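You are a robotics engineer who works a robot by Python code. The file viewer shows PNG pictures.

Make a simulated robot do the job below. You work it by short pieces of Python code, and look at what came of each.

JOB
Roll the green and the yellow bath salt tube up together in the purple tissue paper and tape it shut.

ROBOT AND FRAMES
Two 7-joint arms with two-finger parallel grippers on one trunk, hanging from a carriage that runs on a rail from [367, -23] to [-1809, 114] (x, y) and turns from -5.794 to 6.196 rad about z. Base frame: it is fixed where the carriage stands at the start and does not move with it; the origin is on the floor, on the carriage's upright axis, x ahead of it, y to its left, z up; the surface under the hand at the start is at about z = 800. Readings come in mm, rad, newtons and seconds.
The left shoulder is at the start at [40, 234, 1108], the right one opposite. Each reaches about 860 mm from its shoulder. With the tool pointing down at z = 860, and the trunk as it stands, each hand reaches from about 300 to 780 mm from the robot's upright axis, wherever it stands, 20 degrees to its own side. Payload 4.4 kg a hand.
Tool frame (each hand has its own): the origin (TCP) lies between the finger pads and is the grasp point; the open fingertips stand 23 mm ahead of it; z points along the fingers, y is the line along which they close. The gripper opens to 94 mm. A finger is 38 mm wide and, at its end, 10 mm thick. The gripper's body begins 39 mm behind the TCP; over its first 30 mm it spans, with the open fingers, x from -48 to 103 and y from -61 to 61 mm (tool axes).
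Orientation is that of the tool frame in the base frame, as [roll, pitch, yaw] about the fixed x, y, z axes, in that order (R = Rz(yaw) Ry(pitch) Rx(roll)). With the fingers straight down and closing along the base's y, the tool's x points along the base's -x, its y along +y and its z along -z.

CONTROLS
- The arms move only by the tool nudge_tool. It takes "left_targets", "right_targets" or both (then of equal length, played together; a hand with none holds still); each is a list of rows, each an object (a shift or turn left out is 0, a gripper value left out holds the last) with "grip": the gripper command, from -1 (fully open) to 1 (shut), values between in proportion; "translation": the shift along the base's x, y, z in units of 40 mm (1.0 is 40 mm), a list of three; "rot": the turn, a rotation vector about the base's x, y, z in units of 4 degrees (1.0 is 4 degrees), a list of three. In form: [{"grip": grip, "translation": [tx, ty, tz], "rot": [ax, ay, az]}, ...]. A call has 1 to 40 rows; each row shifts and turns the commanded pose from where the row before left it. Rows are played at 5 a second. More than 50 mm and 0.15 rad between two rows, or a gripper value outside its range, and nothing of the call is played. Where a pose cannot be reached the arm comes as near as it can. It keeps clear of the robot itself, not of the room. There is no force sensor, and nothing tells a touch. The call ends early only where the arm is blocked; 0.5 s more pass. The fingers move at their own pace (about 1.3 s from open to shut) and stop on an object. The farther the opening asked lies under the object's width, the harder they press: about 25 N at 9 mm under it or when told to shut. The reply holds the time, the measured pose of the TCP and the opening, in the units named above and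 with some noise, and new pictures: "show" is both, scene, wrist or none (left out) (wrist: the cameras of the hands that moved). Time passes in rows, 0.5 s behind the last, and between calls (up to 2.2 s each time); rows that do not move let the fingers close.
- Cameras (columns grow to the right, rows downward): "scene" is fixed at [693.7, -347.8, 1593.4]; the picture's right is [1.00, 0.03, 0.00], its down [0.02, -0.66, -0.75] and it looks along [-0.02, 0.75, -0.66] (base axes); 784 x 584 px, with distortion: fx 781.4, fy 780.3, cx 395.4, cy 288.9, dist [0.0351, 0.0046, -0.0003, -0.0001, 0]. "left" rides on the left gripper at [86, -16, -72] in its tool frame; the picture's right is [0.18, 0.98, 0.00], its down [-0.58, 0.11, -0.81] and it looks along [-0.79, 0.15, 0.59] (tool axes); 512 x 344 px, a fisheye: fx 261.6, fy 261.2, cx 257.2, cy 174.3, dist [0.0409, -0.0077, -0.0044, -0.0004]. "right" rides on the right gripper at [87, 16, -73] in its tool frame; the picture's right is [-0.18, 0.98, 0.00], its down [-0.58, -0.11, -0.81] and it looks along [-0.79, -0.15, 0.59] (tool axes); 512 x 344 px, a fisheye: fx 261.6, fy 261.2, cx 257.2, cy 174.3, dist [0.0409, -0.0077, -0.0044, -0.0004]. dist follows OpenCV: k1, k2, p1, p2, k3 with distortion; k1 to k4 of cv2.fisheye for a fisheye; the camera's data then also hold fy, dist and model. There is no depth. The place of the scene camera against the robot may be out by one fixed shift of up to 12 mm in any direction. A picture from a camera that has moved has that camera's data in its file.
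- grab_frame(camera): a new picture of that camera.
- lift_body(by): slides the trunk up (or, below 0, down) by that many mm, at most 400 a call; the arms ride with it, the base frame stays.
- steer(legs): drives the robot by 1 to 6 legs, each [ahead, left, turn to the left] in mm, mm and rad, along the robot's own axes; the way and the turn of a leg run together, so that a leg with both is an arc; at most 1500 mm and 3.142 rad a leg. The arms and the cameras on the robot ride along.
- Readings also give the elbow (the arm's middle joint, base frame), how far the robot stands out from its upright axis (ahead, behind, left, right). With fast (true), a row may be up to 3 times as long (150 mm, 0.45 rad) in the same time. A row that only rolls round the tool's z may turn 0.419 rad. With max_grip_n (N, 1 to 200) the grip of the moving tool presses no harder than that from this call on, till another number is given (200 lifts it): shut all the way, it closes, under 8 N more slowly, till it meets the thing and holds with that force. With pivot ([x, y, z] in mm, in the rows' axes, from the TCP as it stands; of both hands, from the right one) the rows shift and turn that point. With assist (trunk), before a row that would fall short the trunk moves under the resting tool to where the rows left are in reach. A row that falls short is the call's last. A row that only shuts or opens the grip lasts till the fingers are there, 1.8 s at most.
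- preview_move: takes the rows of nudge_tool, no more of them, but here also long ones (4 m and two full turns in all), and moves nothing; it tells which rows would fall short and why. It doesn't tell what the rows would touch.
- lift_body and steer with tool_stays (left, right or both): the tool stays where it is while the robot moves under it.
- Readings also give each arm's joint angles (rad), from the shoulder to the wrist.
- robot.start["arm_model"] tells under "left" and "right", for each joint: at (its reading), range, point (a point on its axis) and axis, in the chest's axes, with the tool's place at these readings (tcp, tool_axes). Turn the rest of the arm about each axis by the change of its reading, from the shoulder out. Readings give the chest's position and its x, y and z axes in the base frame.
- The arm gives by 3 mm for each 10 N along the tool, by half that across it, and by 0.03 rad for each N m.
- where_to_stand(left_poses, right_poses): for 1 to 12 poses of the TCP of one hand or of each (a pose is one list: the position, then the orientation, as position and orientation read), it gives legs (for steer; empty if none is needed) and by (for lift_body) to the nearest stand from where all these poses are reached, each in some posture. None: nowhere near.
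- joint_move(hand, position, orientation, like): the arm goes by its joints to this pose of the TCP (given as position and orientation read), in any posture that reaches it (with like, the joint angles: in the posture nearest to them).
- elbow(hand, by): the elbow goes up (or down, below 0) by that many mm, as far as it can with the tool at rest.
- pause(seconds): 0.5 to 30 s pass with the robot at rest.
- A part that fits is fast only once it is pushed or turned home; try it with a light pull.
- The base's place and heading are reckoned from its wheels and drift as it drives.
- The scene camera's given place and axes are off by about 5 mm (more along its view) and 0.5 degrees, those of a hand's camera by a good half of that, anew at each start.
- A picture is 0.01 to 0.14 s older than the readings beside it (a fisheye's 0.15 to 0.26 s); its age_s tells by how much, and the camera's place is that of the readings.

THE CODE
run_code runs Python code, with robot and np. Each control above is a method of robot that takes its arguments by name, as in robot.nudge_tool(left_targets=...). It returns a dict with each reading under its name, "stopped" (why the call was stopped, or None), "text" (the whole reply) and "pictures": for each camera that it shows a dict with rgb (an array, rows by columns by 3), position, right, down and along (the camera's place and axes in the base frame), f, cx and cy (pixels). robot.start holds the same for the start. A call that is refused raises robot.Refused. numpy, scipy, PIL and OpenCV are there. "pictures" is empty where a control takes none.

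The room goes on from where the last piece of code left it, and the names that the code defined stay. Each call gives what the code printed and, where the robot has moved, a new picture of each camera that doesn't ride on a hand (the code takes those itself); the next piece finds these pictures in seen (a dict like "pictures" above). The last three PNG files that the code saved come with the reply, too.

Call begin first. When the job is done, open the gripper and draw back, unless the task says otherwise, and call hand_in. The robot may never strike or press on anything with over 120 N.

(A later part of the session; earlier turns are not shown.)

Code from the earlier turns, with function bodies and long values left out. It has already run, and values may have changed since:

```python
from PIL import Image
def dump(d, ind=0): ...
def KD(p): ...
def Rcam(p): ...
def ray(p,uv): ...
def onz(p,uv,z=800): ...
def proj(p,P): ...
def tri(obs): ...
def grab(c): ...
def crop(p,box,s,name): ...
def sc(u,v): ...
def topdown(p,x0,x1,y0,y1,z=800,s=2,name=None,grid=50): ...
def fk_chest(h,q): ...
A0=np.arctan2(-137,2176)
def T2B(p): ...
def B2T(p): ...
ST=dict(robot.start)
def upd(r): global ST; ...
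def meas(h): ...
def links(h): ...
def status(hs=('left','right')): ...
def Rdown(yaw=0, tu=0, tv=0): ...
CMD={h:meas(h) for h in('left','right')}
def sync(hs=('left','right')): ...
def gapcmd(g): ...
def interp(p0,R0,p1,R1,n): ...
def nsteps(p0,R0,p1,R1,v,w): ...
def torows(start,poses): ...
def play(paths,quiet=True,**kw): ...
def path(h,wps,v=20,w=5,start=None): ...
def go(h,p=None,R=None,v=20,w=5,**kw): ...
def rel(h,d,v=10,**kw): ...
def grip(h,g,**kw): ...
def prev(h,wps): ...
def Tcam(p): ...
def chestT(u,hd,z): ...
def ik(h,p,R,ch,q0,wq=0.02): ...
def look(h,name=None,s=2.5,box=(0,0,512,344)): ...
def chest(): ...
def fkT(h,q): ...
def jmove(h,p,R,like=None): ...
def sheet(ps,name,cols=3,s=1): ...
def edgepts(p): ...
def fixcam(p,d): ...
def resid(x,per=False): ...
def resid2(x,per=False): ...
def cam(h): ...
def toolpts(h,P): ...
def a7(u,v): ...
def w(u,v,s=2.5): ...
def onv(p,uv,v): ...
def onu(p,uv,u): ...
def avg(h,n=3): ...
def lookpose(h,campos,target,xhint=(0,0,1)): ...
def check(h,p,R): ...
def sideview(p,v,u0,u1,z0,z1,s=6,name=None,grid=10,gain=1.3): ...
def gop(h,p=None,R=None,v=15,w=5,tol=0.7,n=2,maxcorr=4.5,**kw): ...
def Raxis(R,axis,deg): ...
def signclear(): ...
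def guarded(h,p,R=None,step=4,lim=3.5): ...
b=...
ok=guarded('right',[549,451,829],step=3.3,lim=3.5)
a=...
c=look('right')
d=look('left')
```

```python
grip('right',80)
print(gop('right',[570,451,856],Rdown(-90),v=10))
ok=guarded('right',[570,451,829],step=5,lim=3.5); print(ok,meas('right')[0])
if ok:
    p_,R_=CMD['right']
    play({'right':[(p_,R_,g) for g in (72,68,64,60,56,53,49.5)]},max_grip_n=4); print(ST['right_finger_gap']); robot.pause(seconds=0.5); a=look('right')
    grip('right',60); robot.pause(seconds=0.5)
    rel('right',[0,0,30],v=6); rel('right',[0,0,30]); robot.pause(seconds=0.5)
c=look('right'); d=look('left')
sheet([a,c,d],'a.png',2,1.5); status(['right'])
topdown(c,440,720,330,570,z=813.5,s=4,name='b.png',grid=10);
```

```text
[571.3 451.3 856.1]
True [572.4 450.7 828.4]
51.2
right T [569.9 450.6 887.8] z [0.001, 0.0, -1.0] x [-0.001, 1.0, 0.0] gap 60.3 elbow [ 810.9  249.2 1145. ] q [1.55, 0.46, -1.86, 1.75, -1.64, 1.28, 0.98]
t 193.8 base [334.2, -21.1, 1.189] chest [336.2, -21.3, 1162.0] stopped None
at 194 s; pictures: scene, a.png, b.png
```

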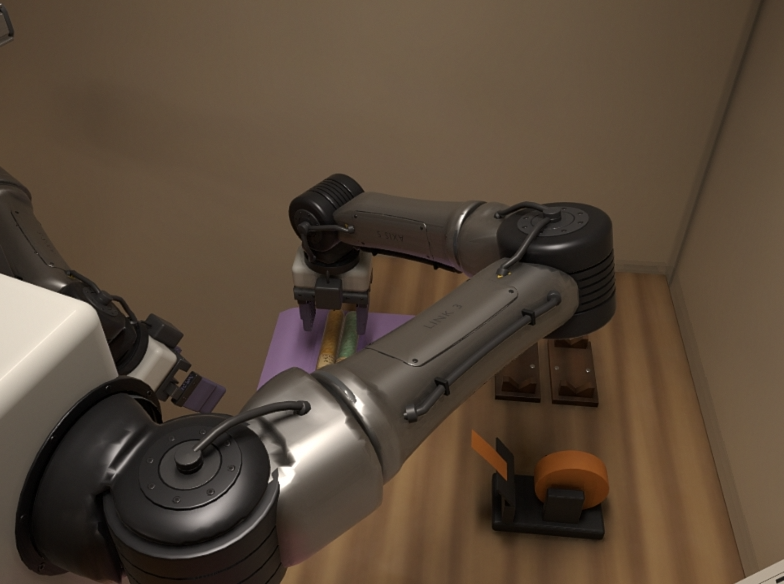

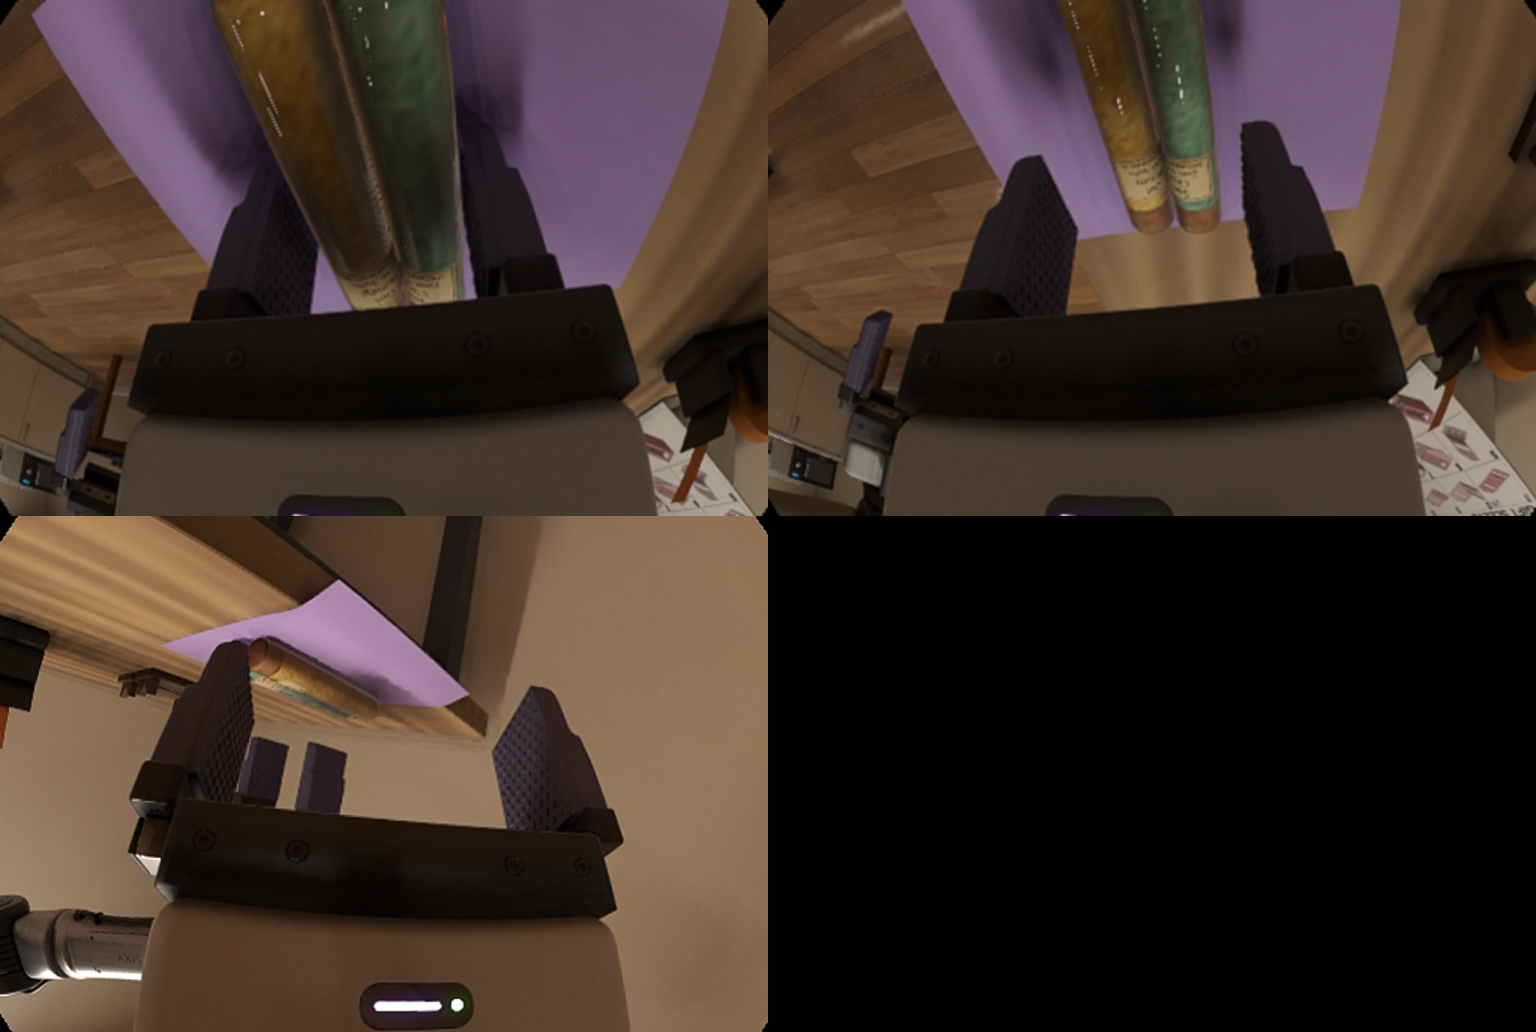

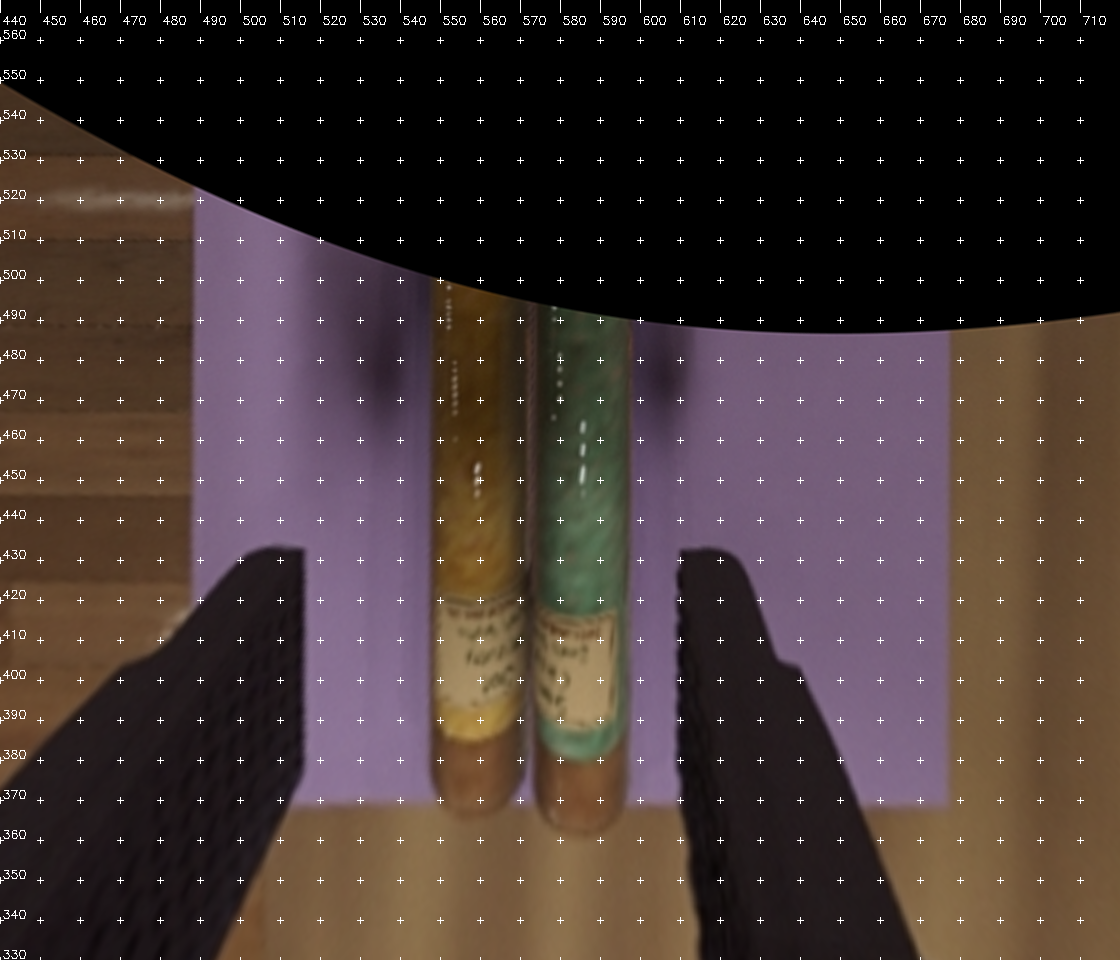

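```python
grip('right',94,max_grip_n=10)
play({'right':path('right',[([600,430,940],None),([660,340,950],Rdown(0)),([620,290,930],Rdown(90))],v=22,w=7)})
pR,RR=lookpose('right',[580,190,840],[575,380,825],(0,0,-1))
for u,hd,z in[(335,72,1160),(360,55,1160),(360,45,1160),(360,55,1110)]:
    ch=chestT(u,hd,z); print('stand',u,hd,z)
    for h,p,R in[('right',pR,RR),('right',[640,450,830],Rdown(90,0,45)),('right',[750,230,930],Rdown(90,0,-38)),('left',[455,450,791],Rdown(90,0,-90)),('left',[620,450,850],Rdown(90,0,30)),('left',[620,450,850],Rdown(0,0,0)),('left',[620,450,850],Rdown(0,0,-30))]:
        seed=np.array(ST[h+'_joint angles']) if h=='right' else np.array([1.2,.2,-1.5,1.6,1.2,-1.2,1.6])
        q,e,er,pts=ik(h,p,R,ch,seed,0.005)
        print('  ',h,np.array(p),np.round(q,2).tolist(),round(e,1),round(er,1),pts[3])
status()
```

```text
stand 335 72 1160
   right [584.9 301.3 867.1] [-0.17, 0.41, -0.32, 2.46, -2.81, 1.16, -2.95] 4.1 3.8 [ 695.  -107.2  813. ]
   right [640 450 830] [1.04, 0.71, -1.36, 1.47, -1.17, 1.14, -2.95] 0.0 0.0 [ 863.5  149.4 1013.3]
   right [750 230 930] [1.81, 0.94, -2.26, 2.46, -2.09, 1.79, -1.89] 0.3 0.3 [ 917.5  104.5 1197.6]
   left [455 450 791] [0.89, 0.63, -1.71, 1.62, 0.78, 0.47, 1.71] 0.0 0.0 [ 13.3 405.  954.6]
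   left [620 450 850] [1.25, -0.35, -1.57, 0.74, 1.2, -1.88, 1.41] 4.2 3.8 [ 375.1  369.2 1052.4]
   left [620 450 850] [1.32, -0.09, -1.65, 1.17, 1.36, -1.42, 0.03] 0.0 0.0 [ 298.   430.4 1066. ]
   left [620 450 850] [1.29, 0.13, -1.68, 1.47, 1.23, -0.88, 0.15] 0.0 0.0 [ 218.2  458.5 1053.5]
stand 360 55 1160
   right [584.9 301.3 867.1] [0.12, 0.32, -0.7, 2.31, -2.81, 1.22, -2.95] 1.3 3.6 [ 693.6 -101.5  803.4]
   right [640 450 830] [0.91, 0.18, -1.0, 1.18, -1.57, 1.5, -2.95] 0.7 1.3 [784.  122.9 943. ]
   right [750 230 930] [1.78, 0.5, -2.16, 2.27, -2.0, 1.7, -1.95] 0.0 0.0 [ 896.9   84.2 1215.3]
   left [455 450 791] [0.58, 1.0, -1.45, 1.84, 0.92, 0.52, 1.47] 0.0 0.0 [ 19.7 442.9 970.5]
   left [620 450 850] [1.31, 0.14, -1.66, 1.24, 1.45, -1.89, 1.75] 0.0 0.0 [ 382.6  474.8 1060.3]
   left [620 450 850] [1.35, 0.37, -1.68, 1.6, 1.35, -1.39, 0.3] 0.0 0.0 [ 306.   515.1 1076.1]
   left [620 450 850] [1.35, 0.56, -1.77, 1.82, 1.06, -0.84, 0.48] 0.0 0.0 [ 235.4  531.8 1080.1]
stand 360 45 1160
   right [584.9 301.3 867.1] [0.26, 0.25, -0.88, 2.21, -2.81, 1.2, -2.94] 0.4 1.2 [ 684.7 -107.2  808.9]
   right [640 450 830] [0.99, -0.02, -1.13, 1.02, -1.57, 1.47, -2.95] 4.0 6.9 [755.9 113.2 965.9]
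   right [750 230 930] [1.78, 0.32, -2.12, 2.14, -2.0, 1.64, -2.06] 0.0 0.0 [ 872.7   52.9 1219.3]
   left [455 450 791] [0.43, 1.16, -1.41, 1.92, 1.1, 0.66, 1.28] 0.0 0.0 [  44.3  484.  1000.7]
   left [620 450 850] [1.31, 0.38, -1.66, 1.44, 1.51, -1.86, 1.89] 0.0 0.0 [ 389.7  516.9 1064.7]
   left [620 450 850] [1.34, 0.6, -1.68, 1.76, 1.33, -1.38, 0.41] 0.0 0.0 [ 316.4  549.5 1081.8]
   left [620 450 850] [1.33, 0.78, -1.77, 1.97, 0.96, -0.85, 0.61] 0.0 0.0 [ 246.6  561.6 1085.3]
stand 360 55 1110
   right [584.9 301.3 867.1] [0.39, 0.43, -0.89, 2.4, -2.81, 1.33, -2.64] 0.7 2.0 [771.5 -55.2 793. ]
   right [640 450 830] [1.21, 0.29, -1.44, 1.26, -1.14, 1.27, -2.95] 0.0 0.0 [836.9 135.8 982.5]
   right [750 230 930] [1.89, 0.53, -2.1, 2.31, -1.89, 1.72, -2.0] 0.0 0.0 [ 897.2   69.5 1199.8]
   left [455 450 791] [0.59, 1.07, -1.38, 1.98, 1.0, 0.42, 1.43] 0.0 0.0 [  2.5 445.1 941.2]
   left [620 450 850] [1.38, 0.16, -1.63, 1.3, 1.52, -1.95, 1.79] 0.0 0.0 [ 379.4  484.5 1038.5]
   left [620 450 850] [1.4, 0.38, -1.61, 1.65, 1.4, -1.48, 0.31] 0.0 0.0 [ 302.7  520.6 1047.5]
   left [620 450 850] [1.38, 0.59, -1.67, 1.88, 1.13, -0.94, 0.45] 0.0 0.0 [ 228.   535.5 1044.6]
left T [396.6 325.5 881.2] z [0.433, 0.37, -0.822] x [-0.51, -0.652, -0.561] gap 94.0 elbow [  86.1  476.5 1081.8] q [1.34, 0.5, -1.98, 2.45, 0.42, -1.4, 1.77]
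right T [622.9 290.8 930.7] z [-0.004, 0.002, -1.0] x [0.006, -1.0, -0.002] gap 93.9 elbow [ 901.3  142.7 1184.1] q [1.67, 0.83, -1.96, 2.32, -1.74, 1.29, -1.96]
t 201.4 base [334.2, -21.1, 1.189] chest [336.0, -22.1, 1171.8] stopped None
at 201 s; pictures: scene
```

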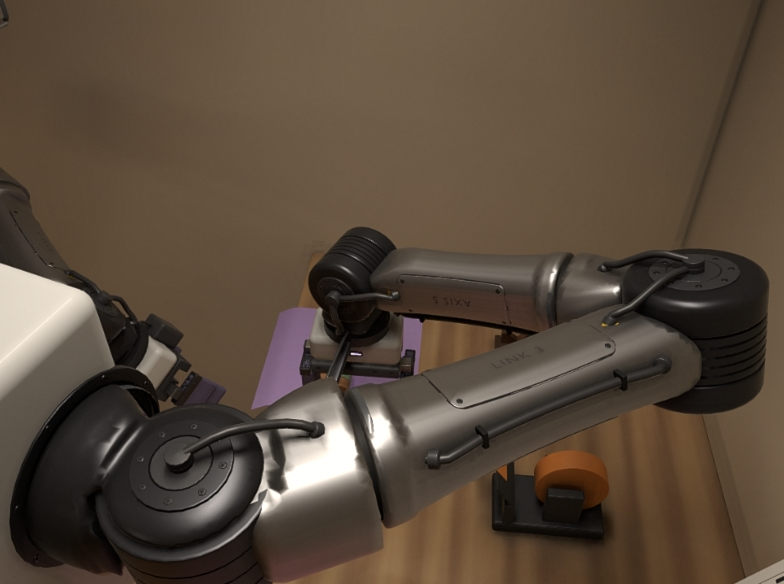

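```python
r=upd(robot.steer(legs=[[0,0,np.radians(-13)]],tool_stays='both')); print(r['stopped'])
hd=ST['robot x, y, heading'][2]-A0
r=upd(robot.steer(legs=[[20*np.cos(hd),-20*np.sin(hd),0]],tool_stays='both')); print(r['stopped'])
sync(); status()
for tu in(15,25,35):
    check('right',[590,290,860],Rdown(90,tu,0)); check('right',[620,290,860],Rdown(100,tu,15))
```

```text
None
None
left T [397.8 326.7 880.4] z [0.433, 0.37, -0.822] x [-0.51, -0.652, -0.561] gap 94.0 elbow [  96.8  493.1 1072.8] q [1.31, 0.58, -1.99, 2.51, 0.37, -1.45, 1.81]
right T [622.7 292.3 931.3] z [-0.003, 0.005, -1.0] x [0.004, -1.0, -0.005] gap 93.9 elbow [ 893.5  135.2 1184.2] q [1.65, 0.71, -1.92, 2.25, -1.72, 1.3, -2.0]
t 203.9 base [341.0, -18.3, 1.096] chest [338.1, -20.6, 1171.8] stopped None
right p [590 290 860] z [0.0, 0.26, -0.97] x [-0.0, -0.97, -0.26] q [1.43, 0.67, -1.97, 2.31, -2.26, 1.25, -1.74] err 0.0 0.0 elbow [ 883.5  143.  1115.4] wrist [ 590.1  248.1 1016.5]
right p [620 290 860] z [-0.26, 0.25, -0.93] x [0.17, -0.94, -0.3] q [1.44, 0.86, -1.98, 2.26, -2.1, 0.9, -2.21] err 0.0 0.0 elbow [ 917.    79.9 1125.6] wrist [ 662.   249.5 1011.1]
right p [590 290 860] z [0.0, 0.42, -0.91] x [-0.0, -0.91, -0.42] q [1.35, 0.71, -1.95, 2.37, -2.52, 1.27, -1.68] err 0.0 0.0 elbow [ 889.9  125.1 1094.8] wrist [ 590.1  221.5 1006.8]
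right p [620 290 860] z [-0.26, 0.41, -0.88] x [0.17, -0.87, -0.46] q [1.37, 0.91, -1.95, 2.32, -2.37, 0.86, -2.12] err 0.0 0.0 elbow [ 922.3   58.1 1109.7] wrist [ 662.   223.9 1001.8]
right p [590 290 860] z [0.0, 0.57, -0.82] x [-0.0, -0.82, -0.57] q [1.27, 0.75, -1.95, 2.41, -2.79, 1.29, -1.63] err 0.0 0.0 elbow [ 893.8  106.5 1073. ] wrist [590.1 197.1 992.7]
right p [620 290 860] z [-0.26, 0.55, -0.79] x [0.17, -0.78, -0.6] q [1.26, 0.96, -1.9, 2.36, -2.66, 0.83, -2.04] err 0.0 0.0 elbow [ 925.    34.4 1089.3] wrist [662.  200.3 988.1]
at 204 s; pictures: scene
```

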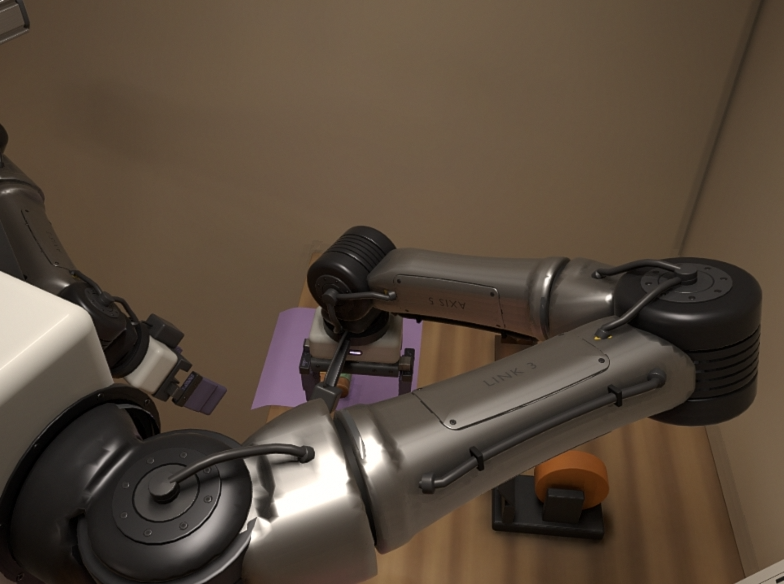

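```python
RH=Rdown(90,0,-90)
print(prev('left',[([400,420,860],Rdown(90,0,-45)),([390,450,795],RH)]))
play({'left':path('left',[([400,420,860],Rdown(90,0,-45)),([390,450,795],RH)],v=15,w=5)})
status(['left'])
r=upd(robot.steer(legs=[[0,0,np.radians(-8)]],tool_stays='both')); print(r['text'][-300:])
hd=ST['robot x, y, heading'][2]-A0
r=upd(robot.steer(legs=[[12*np.cos(hd),-12*np.sin(hd),0]],tool_stays='both')); print(r['stopped'])
sync(); status()
go('right',[590,290,860],Rdown(90,25,0),v=12,w=4); robot.pause(seconds=0.5)
a=look('right'); b=look('left'); sheet([a,b],'a.png',2,1.5); status(['right']); print(signclear())
```

```text
every row is in reach
left T [389.2 447.7 794.1] z [1.0, 0.003, -0.002] x [0.003, -1.0, -0.0] gap 94.0 elbow [-44.  379.3 961. ] q [0.61, 0.88, -1.43, 1.74, 0.48, 0.49, 1.88]
t 208.5 base [341.0, -18.3, 1.096] chest [338.5, -21.0, 1171.2] stopped None
4, -2.087]
right_elbow: [887.0, 55.0, 1184.3]
trunk travel left (down, up): [-388.0, 382.0]
robot x, y, heading: [333.9, -20.9, 0.961]
stands out: [458.0, 94.0, 612.0, 477.0]
chest position: [338.5, -21.0, 1171.2]
chest axes: [[0.5741, 0.8188, 0.0001], [-0.8188, 0.5741, 0.0001], [0.0, -0.0001, 1.0]]
None
left T [391.4 450.2 796. ] z [1.0, -0.001, -0.001] x [-0.001, -1.0, -0.001] gap 94.0 elbow [-34.7 399.  976.1] q [0.43, 1.03, -1.29, 1.82, 0.58, 0.53, 1.75]
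right T [622.5 292.  932. ] z [-0.002, 0.001, -1.0] x [-0.004, -1.0, -0.001] gap 93.9 elbow [ 884.6  116.5 1180.3] q [1.63, 0.52, -1.88, 2.15, -1.68, 1.31, -2.05]
t 211.2 base [347.6, -22.1, 0.956] chest [350.1, -21.3, 1170.8] stopped None
right T [590.8 290.2 858.2] z [-0.004, 0.42, -0.908] x [0.001, -0.908, -0.42] gap 93.9 elbow [ 883.2  108.8 1102.9] q [1.42, 0.52, -1.97, 2.29, -2.44, 1.22, -1.71]
t 213.0 base [347.6, -22.1, 0.956] chest [349.9, -21.6, 1162.9] stopped None
154.3
at 213 s; pictures: scene, a.png
```

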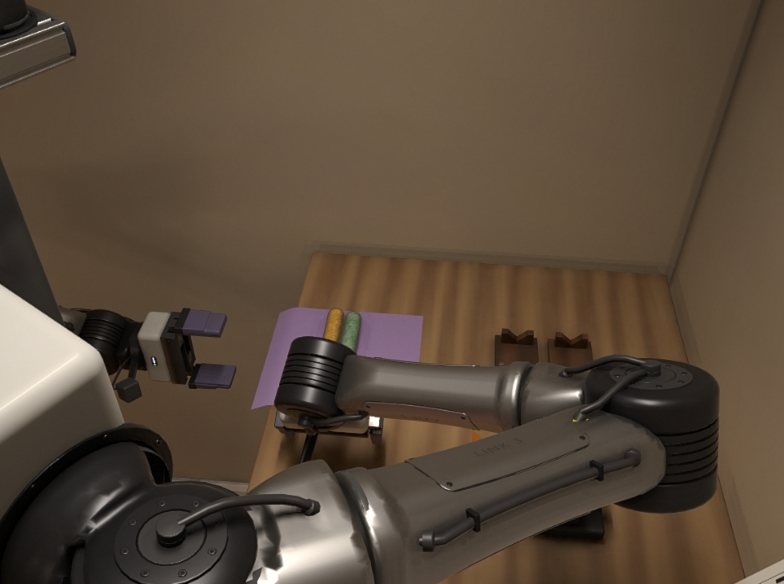

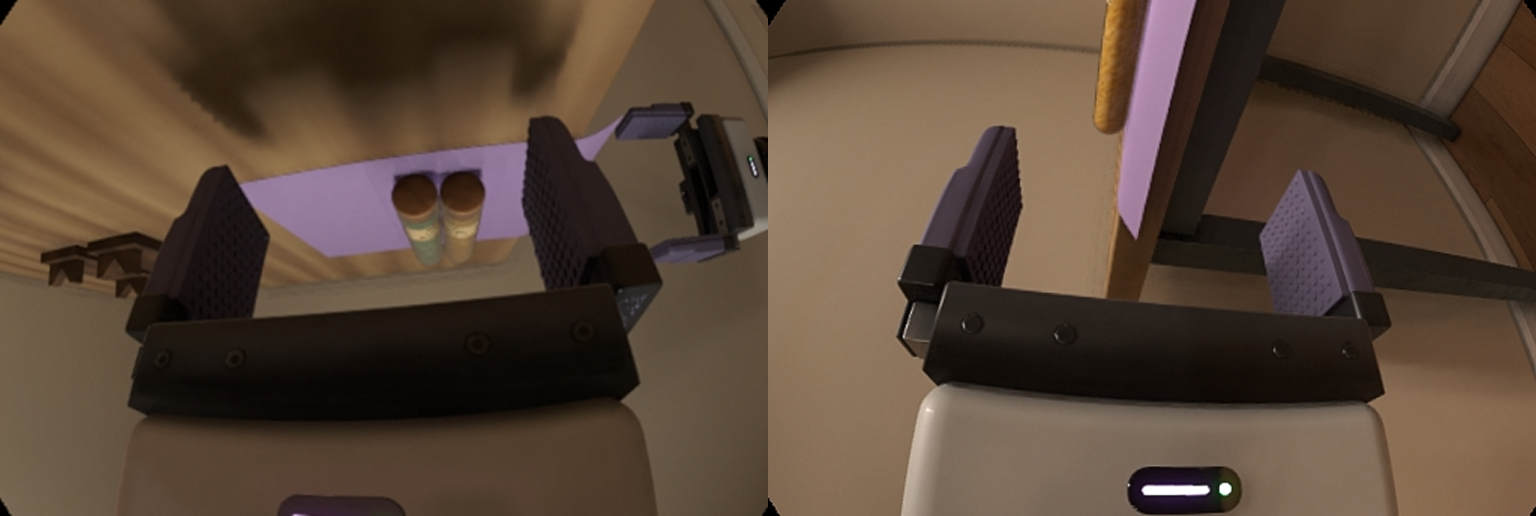

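```python
grip('left',40)
print(gop('left',[435,450,791],RH,v=10)); robot.pause(seconds=0.5)
a=look('right'); b=look('left')
Image.fromarray(np.vstack([sideview(a,355,460,700,780,860,5),sideview(a,378,460,700,780,860,5)])).save('a.png')
sideview(b,545,400,580,740,850,6,'b.png'); crop(b,(0,0,512,344),2,'c.png');
```

```text
[434.3 448.7 791.5]
at 218 s; pictures: scene, a.png, b.png, c.png
```

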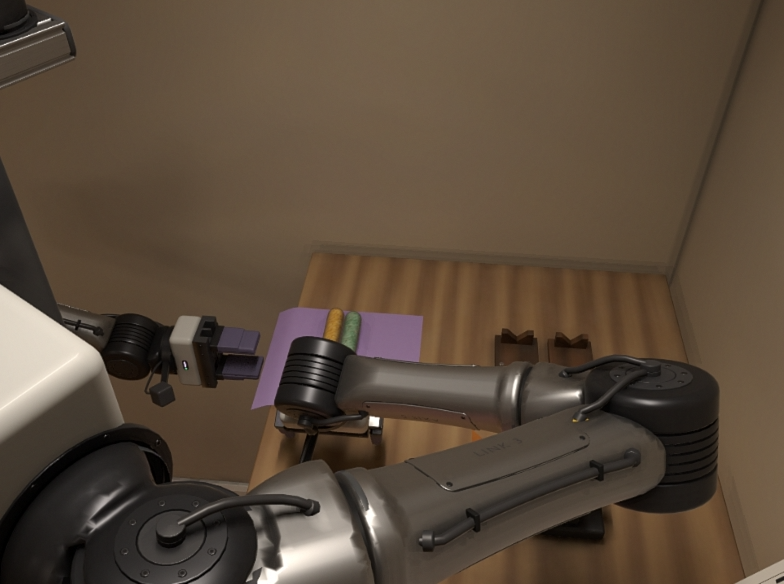

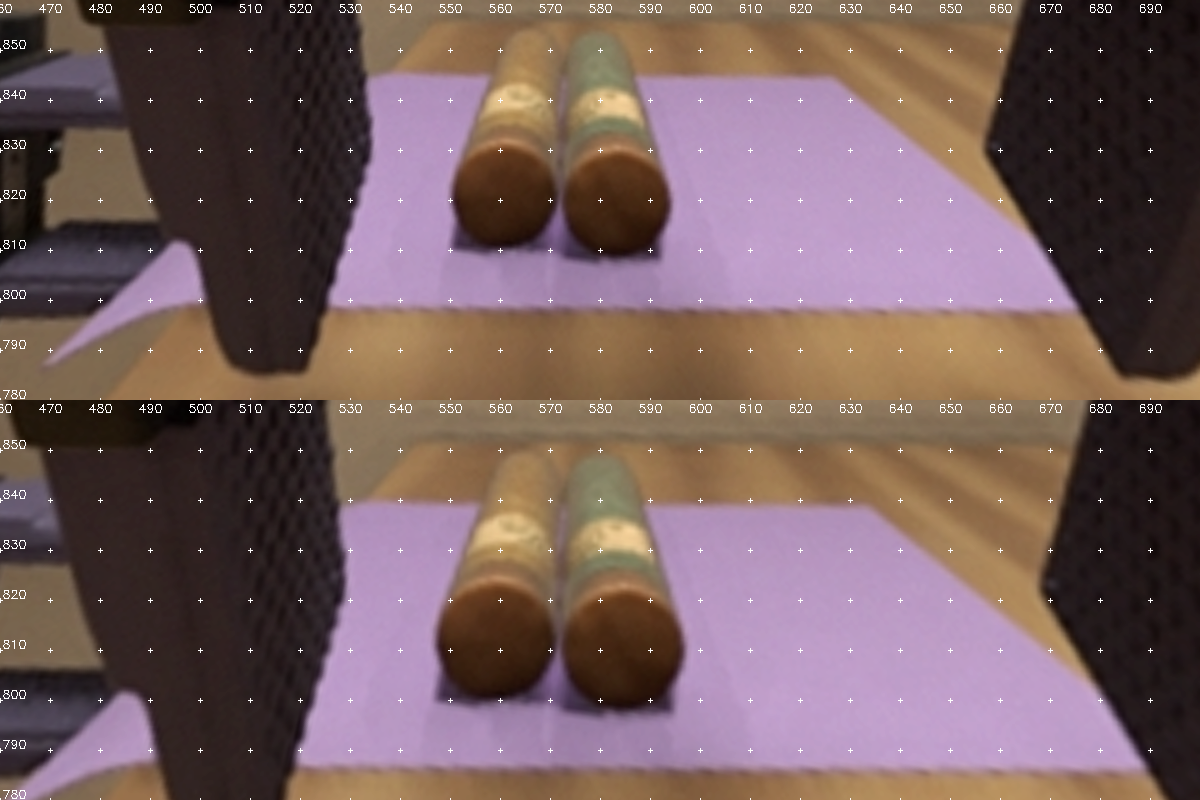

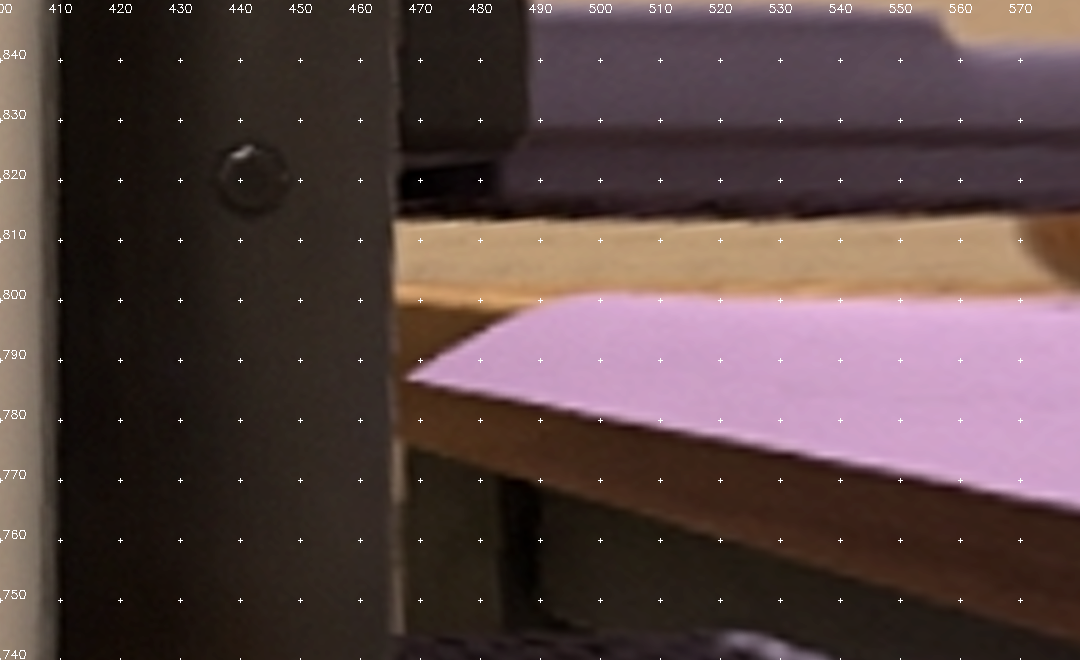

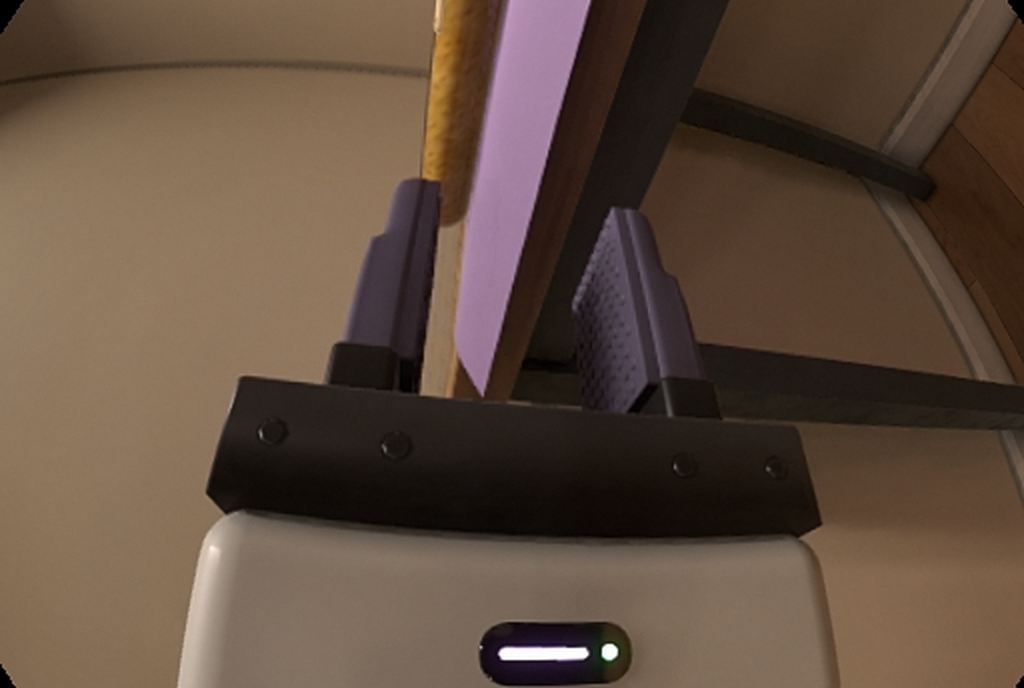

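```python
print(gop('left',[453,450,795],RH,v=8)); a=look('left')
grip('left',12); grip('left',0,max_grip_n=8); print(ST['left_finger_gap']); b=look('left')
def tip(pt,R,d=23.5): return np.array(pt,float)-R[:,2]*d
def Rt(th): return Rdown(90,0,-th)
play({'left':path('left',[(tip([478,450,812],Rt(80)),Rt(80)),(tip([484,450,830],Rt(65)),Rt(65))],v=5,w=4)})
robot.pause(seconds=0.5); c=look('left'); d=look('right')
sheet([a,b,c,d],'a.png',2,1.5); crop(cam('scene'),(180,250,440,440),4,'b.png'); status(['left'])
```

```text
[454.8 450.9 794.3]
2.0
left T [463.1 450.3 841.3] z [0.906, -0.004, -0.423] x [-0.004, -1.0, 0.001] gap 2.0 elbow [  0.8 445.  988.7] q [0.71, 0.99, -1.32, 2.06, 0.73, -0.24, 1.79]
t 224.5 base [347.6, -22.1, 0.956] chest [349.9, -21.6, 1162.9] stopped None
at 225 s; pictures: scene, a.png, b.png
```

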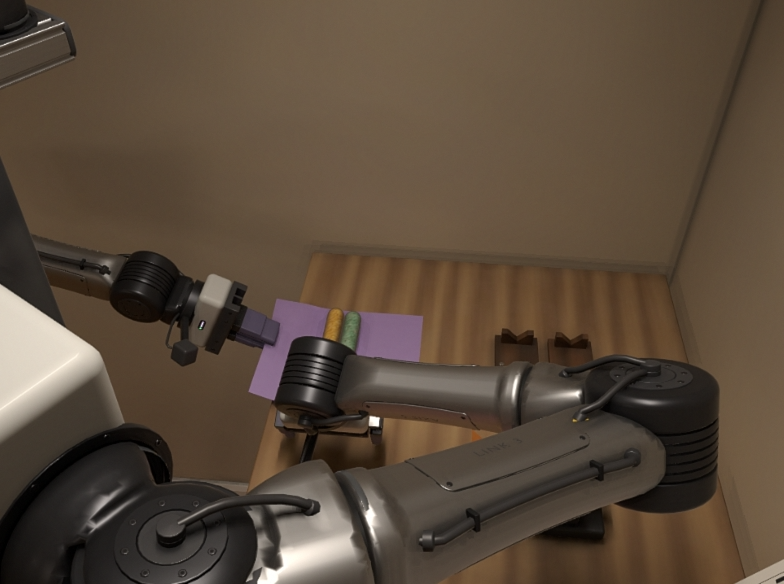

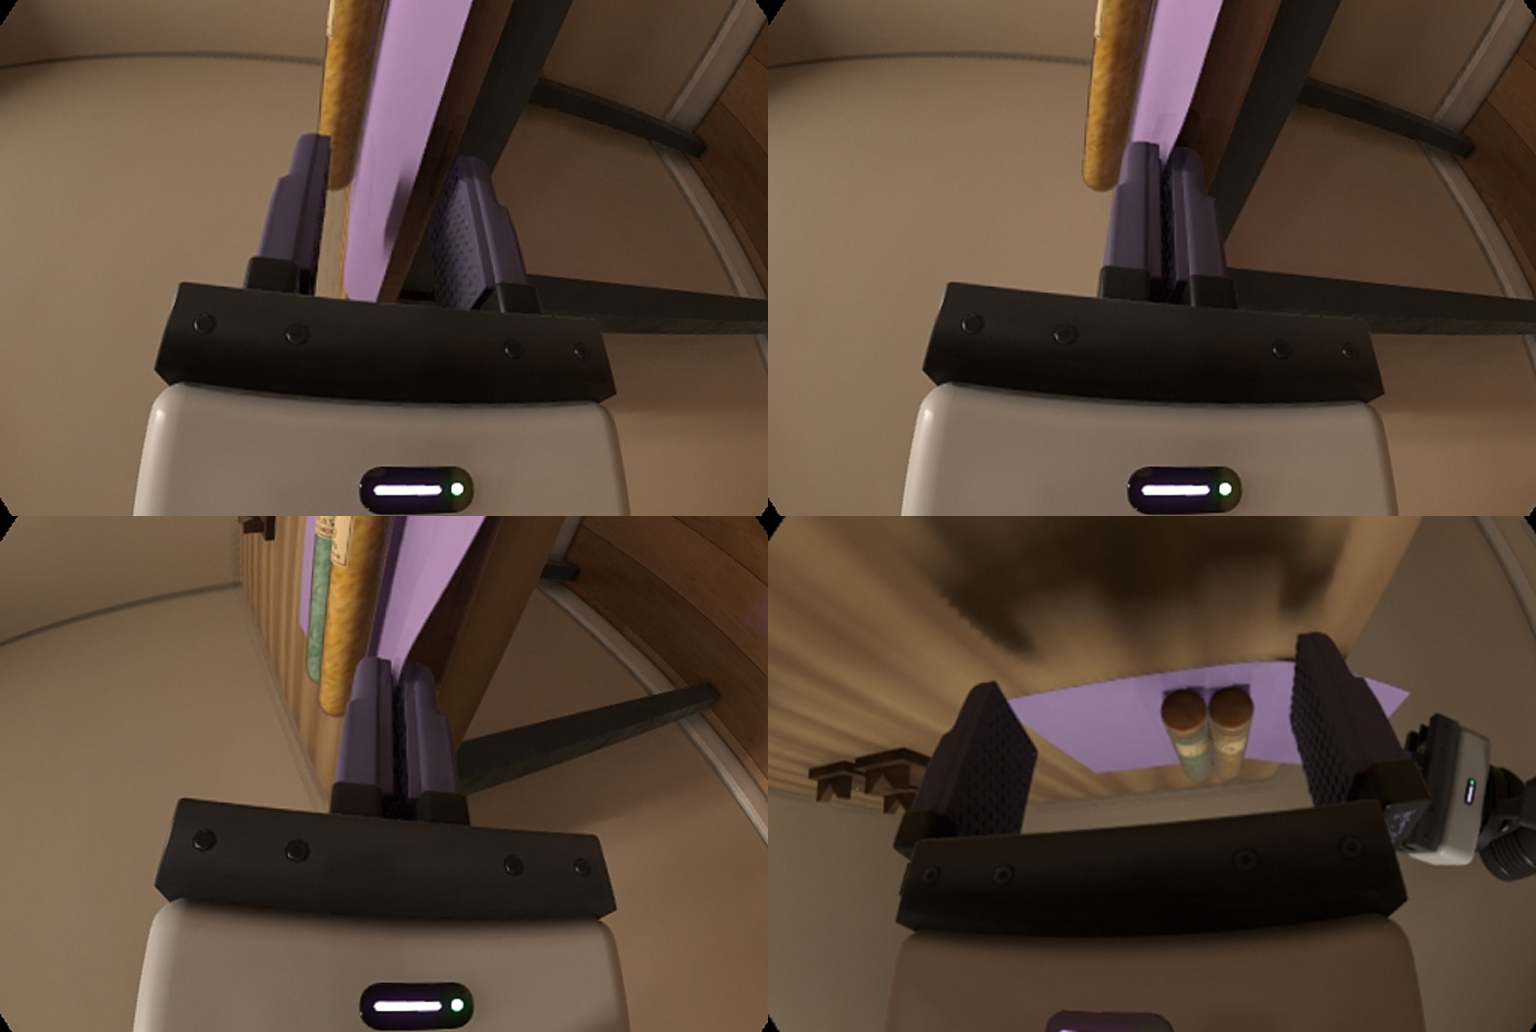

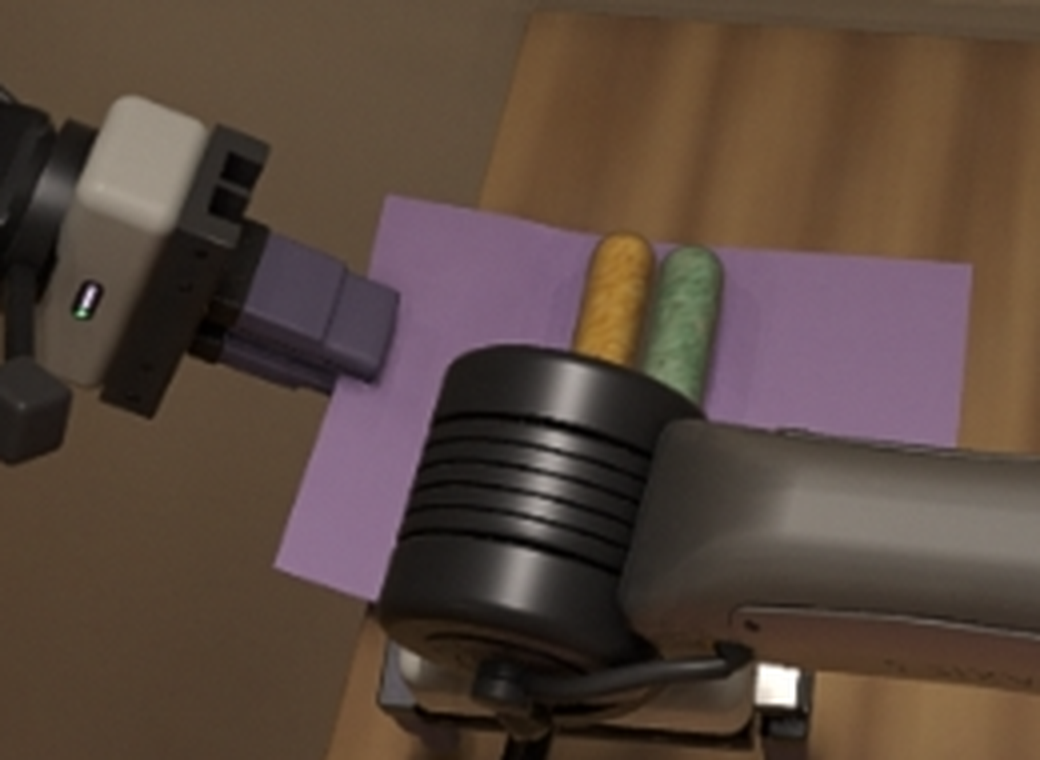

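```python
go('right',[580,265,860],Rdown(90,25,0),v=12,w=4)
d=look('right'); s1=sideview(d,355,460,700,780,890,4)
def invol(phi,L,c=(559.7,814.5),R=13.5):
    f=np.radians(phi); l=L-R*f
    return np.array([c[0]-R*np.sin(f)-l*np.cos(f),450,c[1]-R*np.cos(f)+l*np.sin(f)])
wps=[(tip(invol(ph,82),Rt(90-ph)),Rt(90-ph)) for ph in(35,50,65,80,90)]
play({'left':path('left',wps,v=6,w=4)})
robot.pause(seconds=0.5); c=look('left'); d=look('right')
s2=sideview(d,355,460,700,780,890,4); Image.fromarray(np.vstack([s1,s2])).save('c.png')
sheet([c,d],'a.png',2,1.5); crop(cam('scene'),(180,220,440,440),4,'b.png'); status(['left'])
```

```text
left T [547.5 451.3 898.6] z [-0.004, -0.003, -1.0] x [0.001, -1.0, 0.003] gap 2.0 elbow [ 229.8  518.1 1076.7] q [1.32, 0.46, -1.53, 1.79, 1.34, -1.55, 1.87]
t 231.5 base [347.6, -22.1, 0.956] chest [350.1, -21.1, 1163.0] stopped None
at 236 s; pictures: scene, c.png, a.png, b.png
```

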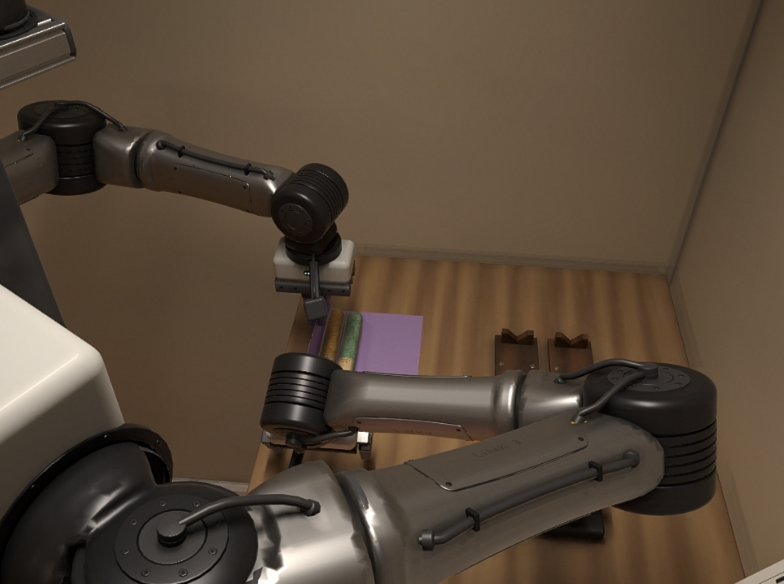

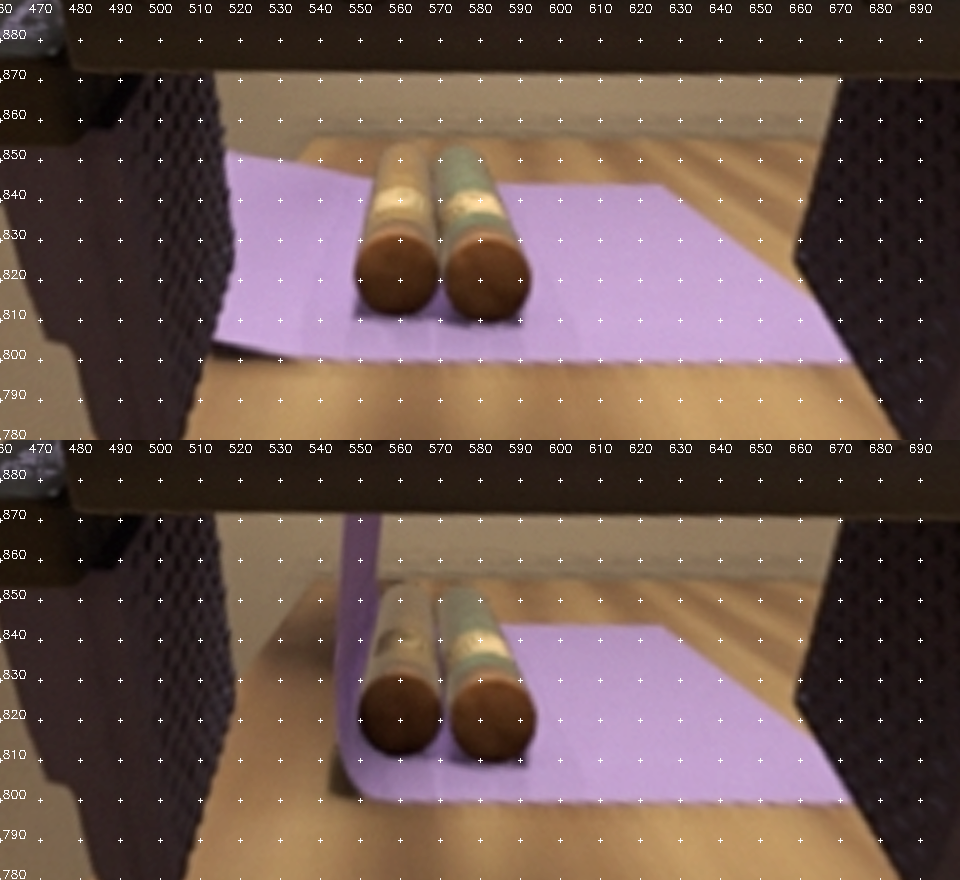

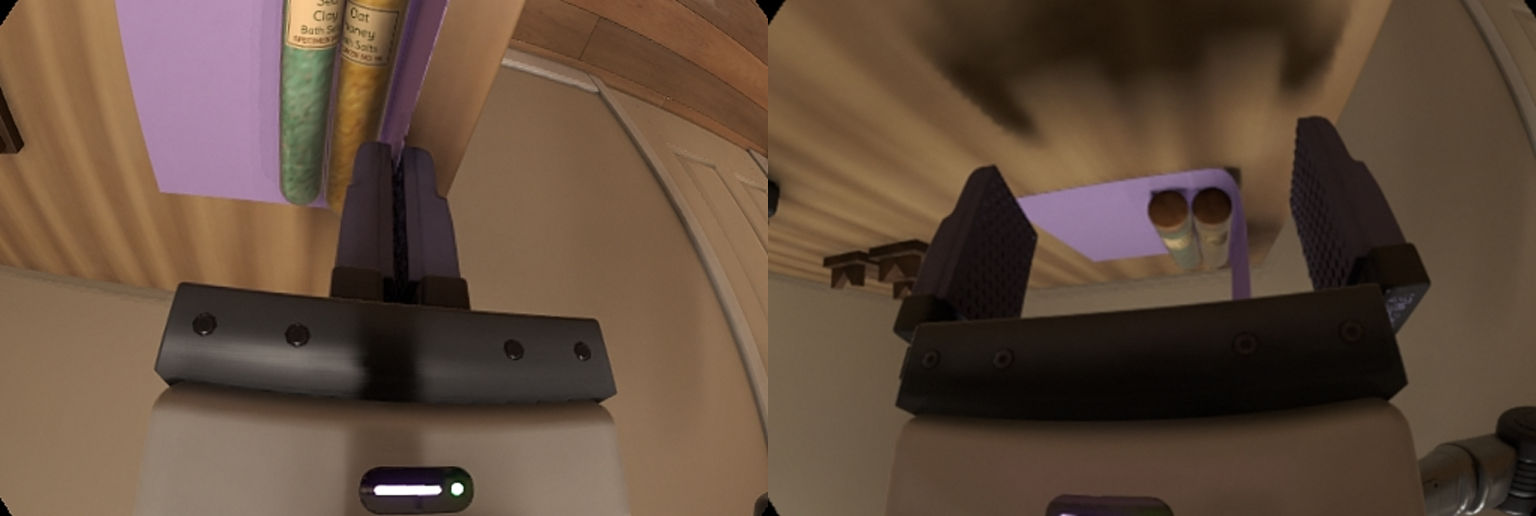

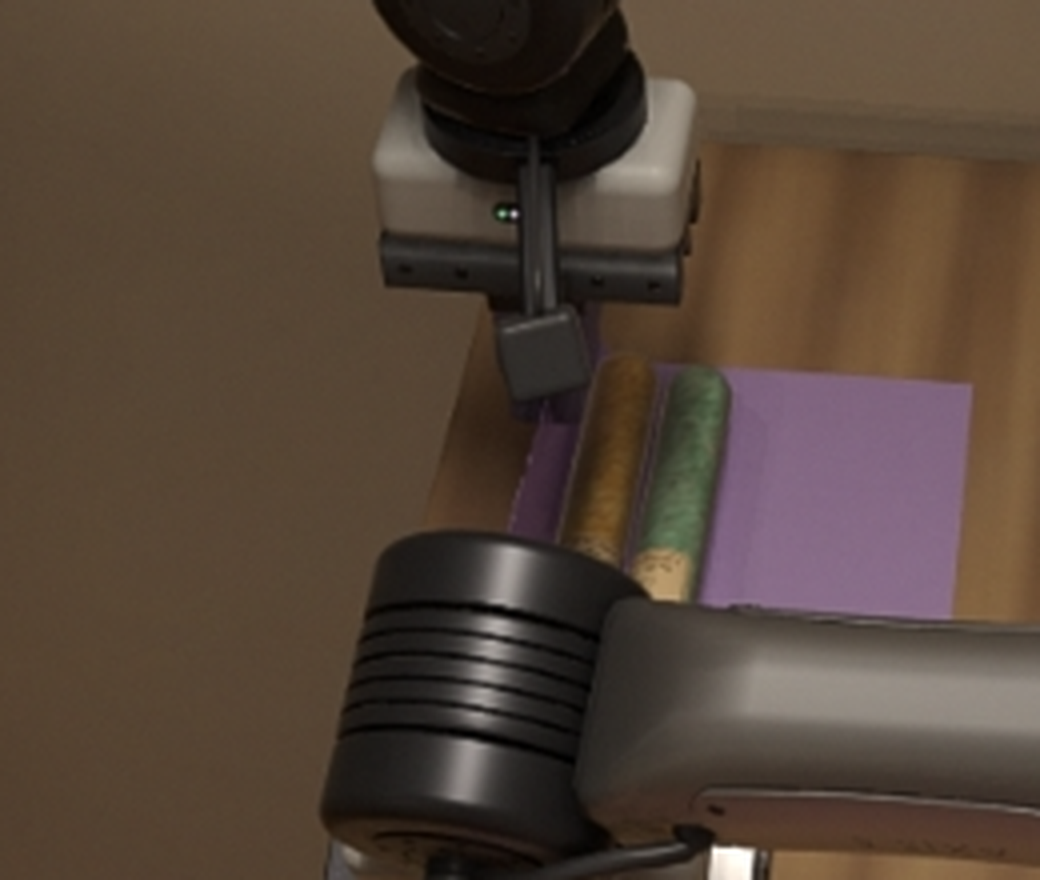

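```python
def endview(name=None,v=355,box=(500,700,785,875),s=5):
    d=look('right'); return sideview(d,v,*box,s,name)
CA=(560.5,814.5)
wps=[(tip(invol(ph,L,CA),Rt(th)),Rt(th)) for ph,L,th in[(105,82,-8),(120,81.5,-14),(135,81,-18),(150,80.5,-20)]]
play({'left':path('left',wps,v=5,w=4)}); robot.pause(seconds=0.5); s1=endview()
wps=[(tip(invol(ph,L,CA),Rt(th)),Rt(th)) for ph,L,th in[(162,80,-22),(174,79.5,-22)]]
play({'left':path('left',wps,v=4,w=4)}); robot.pause(seconds=0.5); s2=endview()
Image.fromarray(np.vstack([s1,s2])).save('c.png')
c=look('left','a.png',2); crop(cam('scene'),(240,220,440,400),5,'b.png'); status(['left'])
```

```text
left T [607.  450.  853.9] z [-0.369, -0.006, -0.93] x [0.005, -1.0, 0.005] gap 2.0 elbow [ 346.7  474.6 1063.9] q [1.31, 0.13, -1.64, 1.29, 1.42, -1.78, 1.74]
t 244.8 base [347.6, -22.1, 0.956] chest [350.3, -21.2, 1163.0] stopped None
at 245 s; pictures: scene, c.png, a.png, b.png
```

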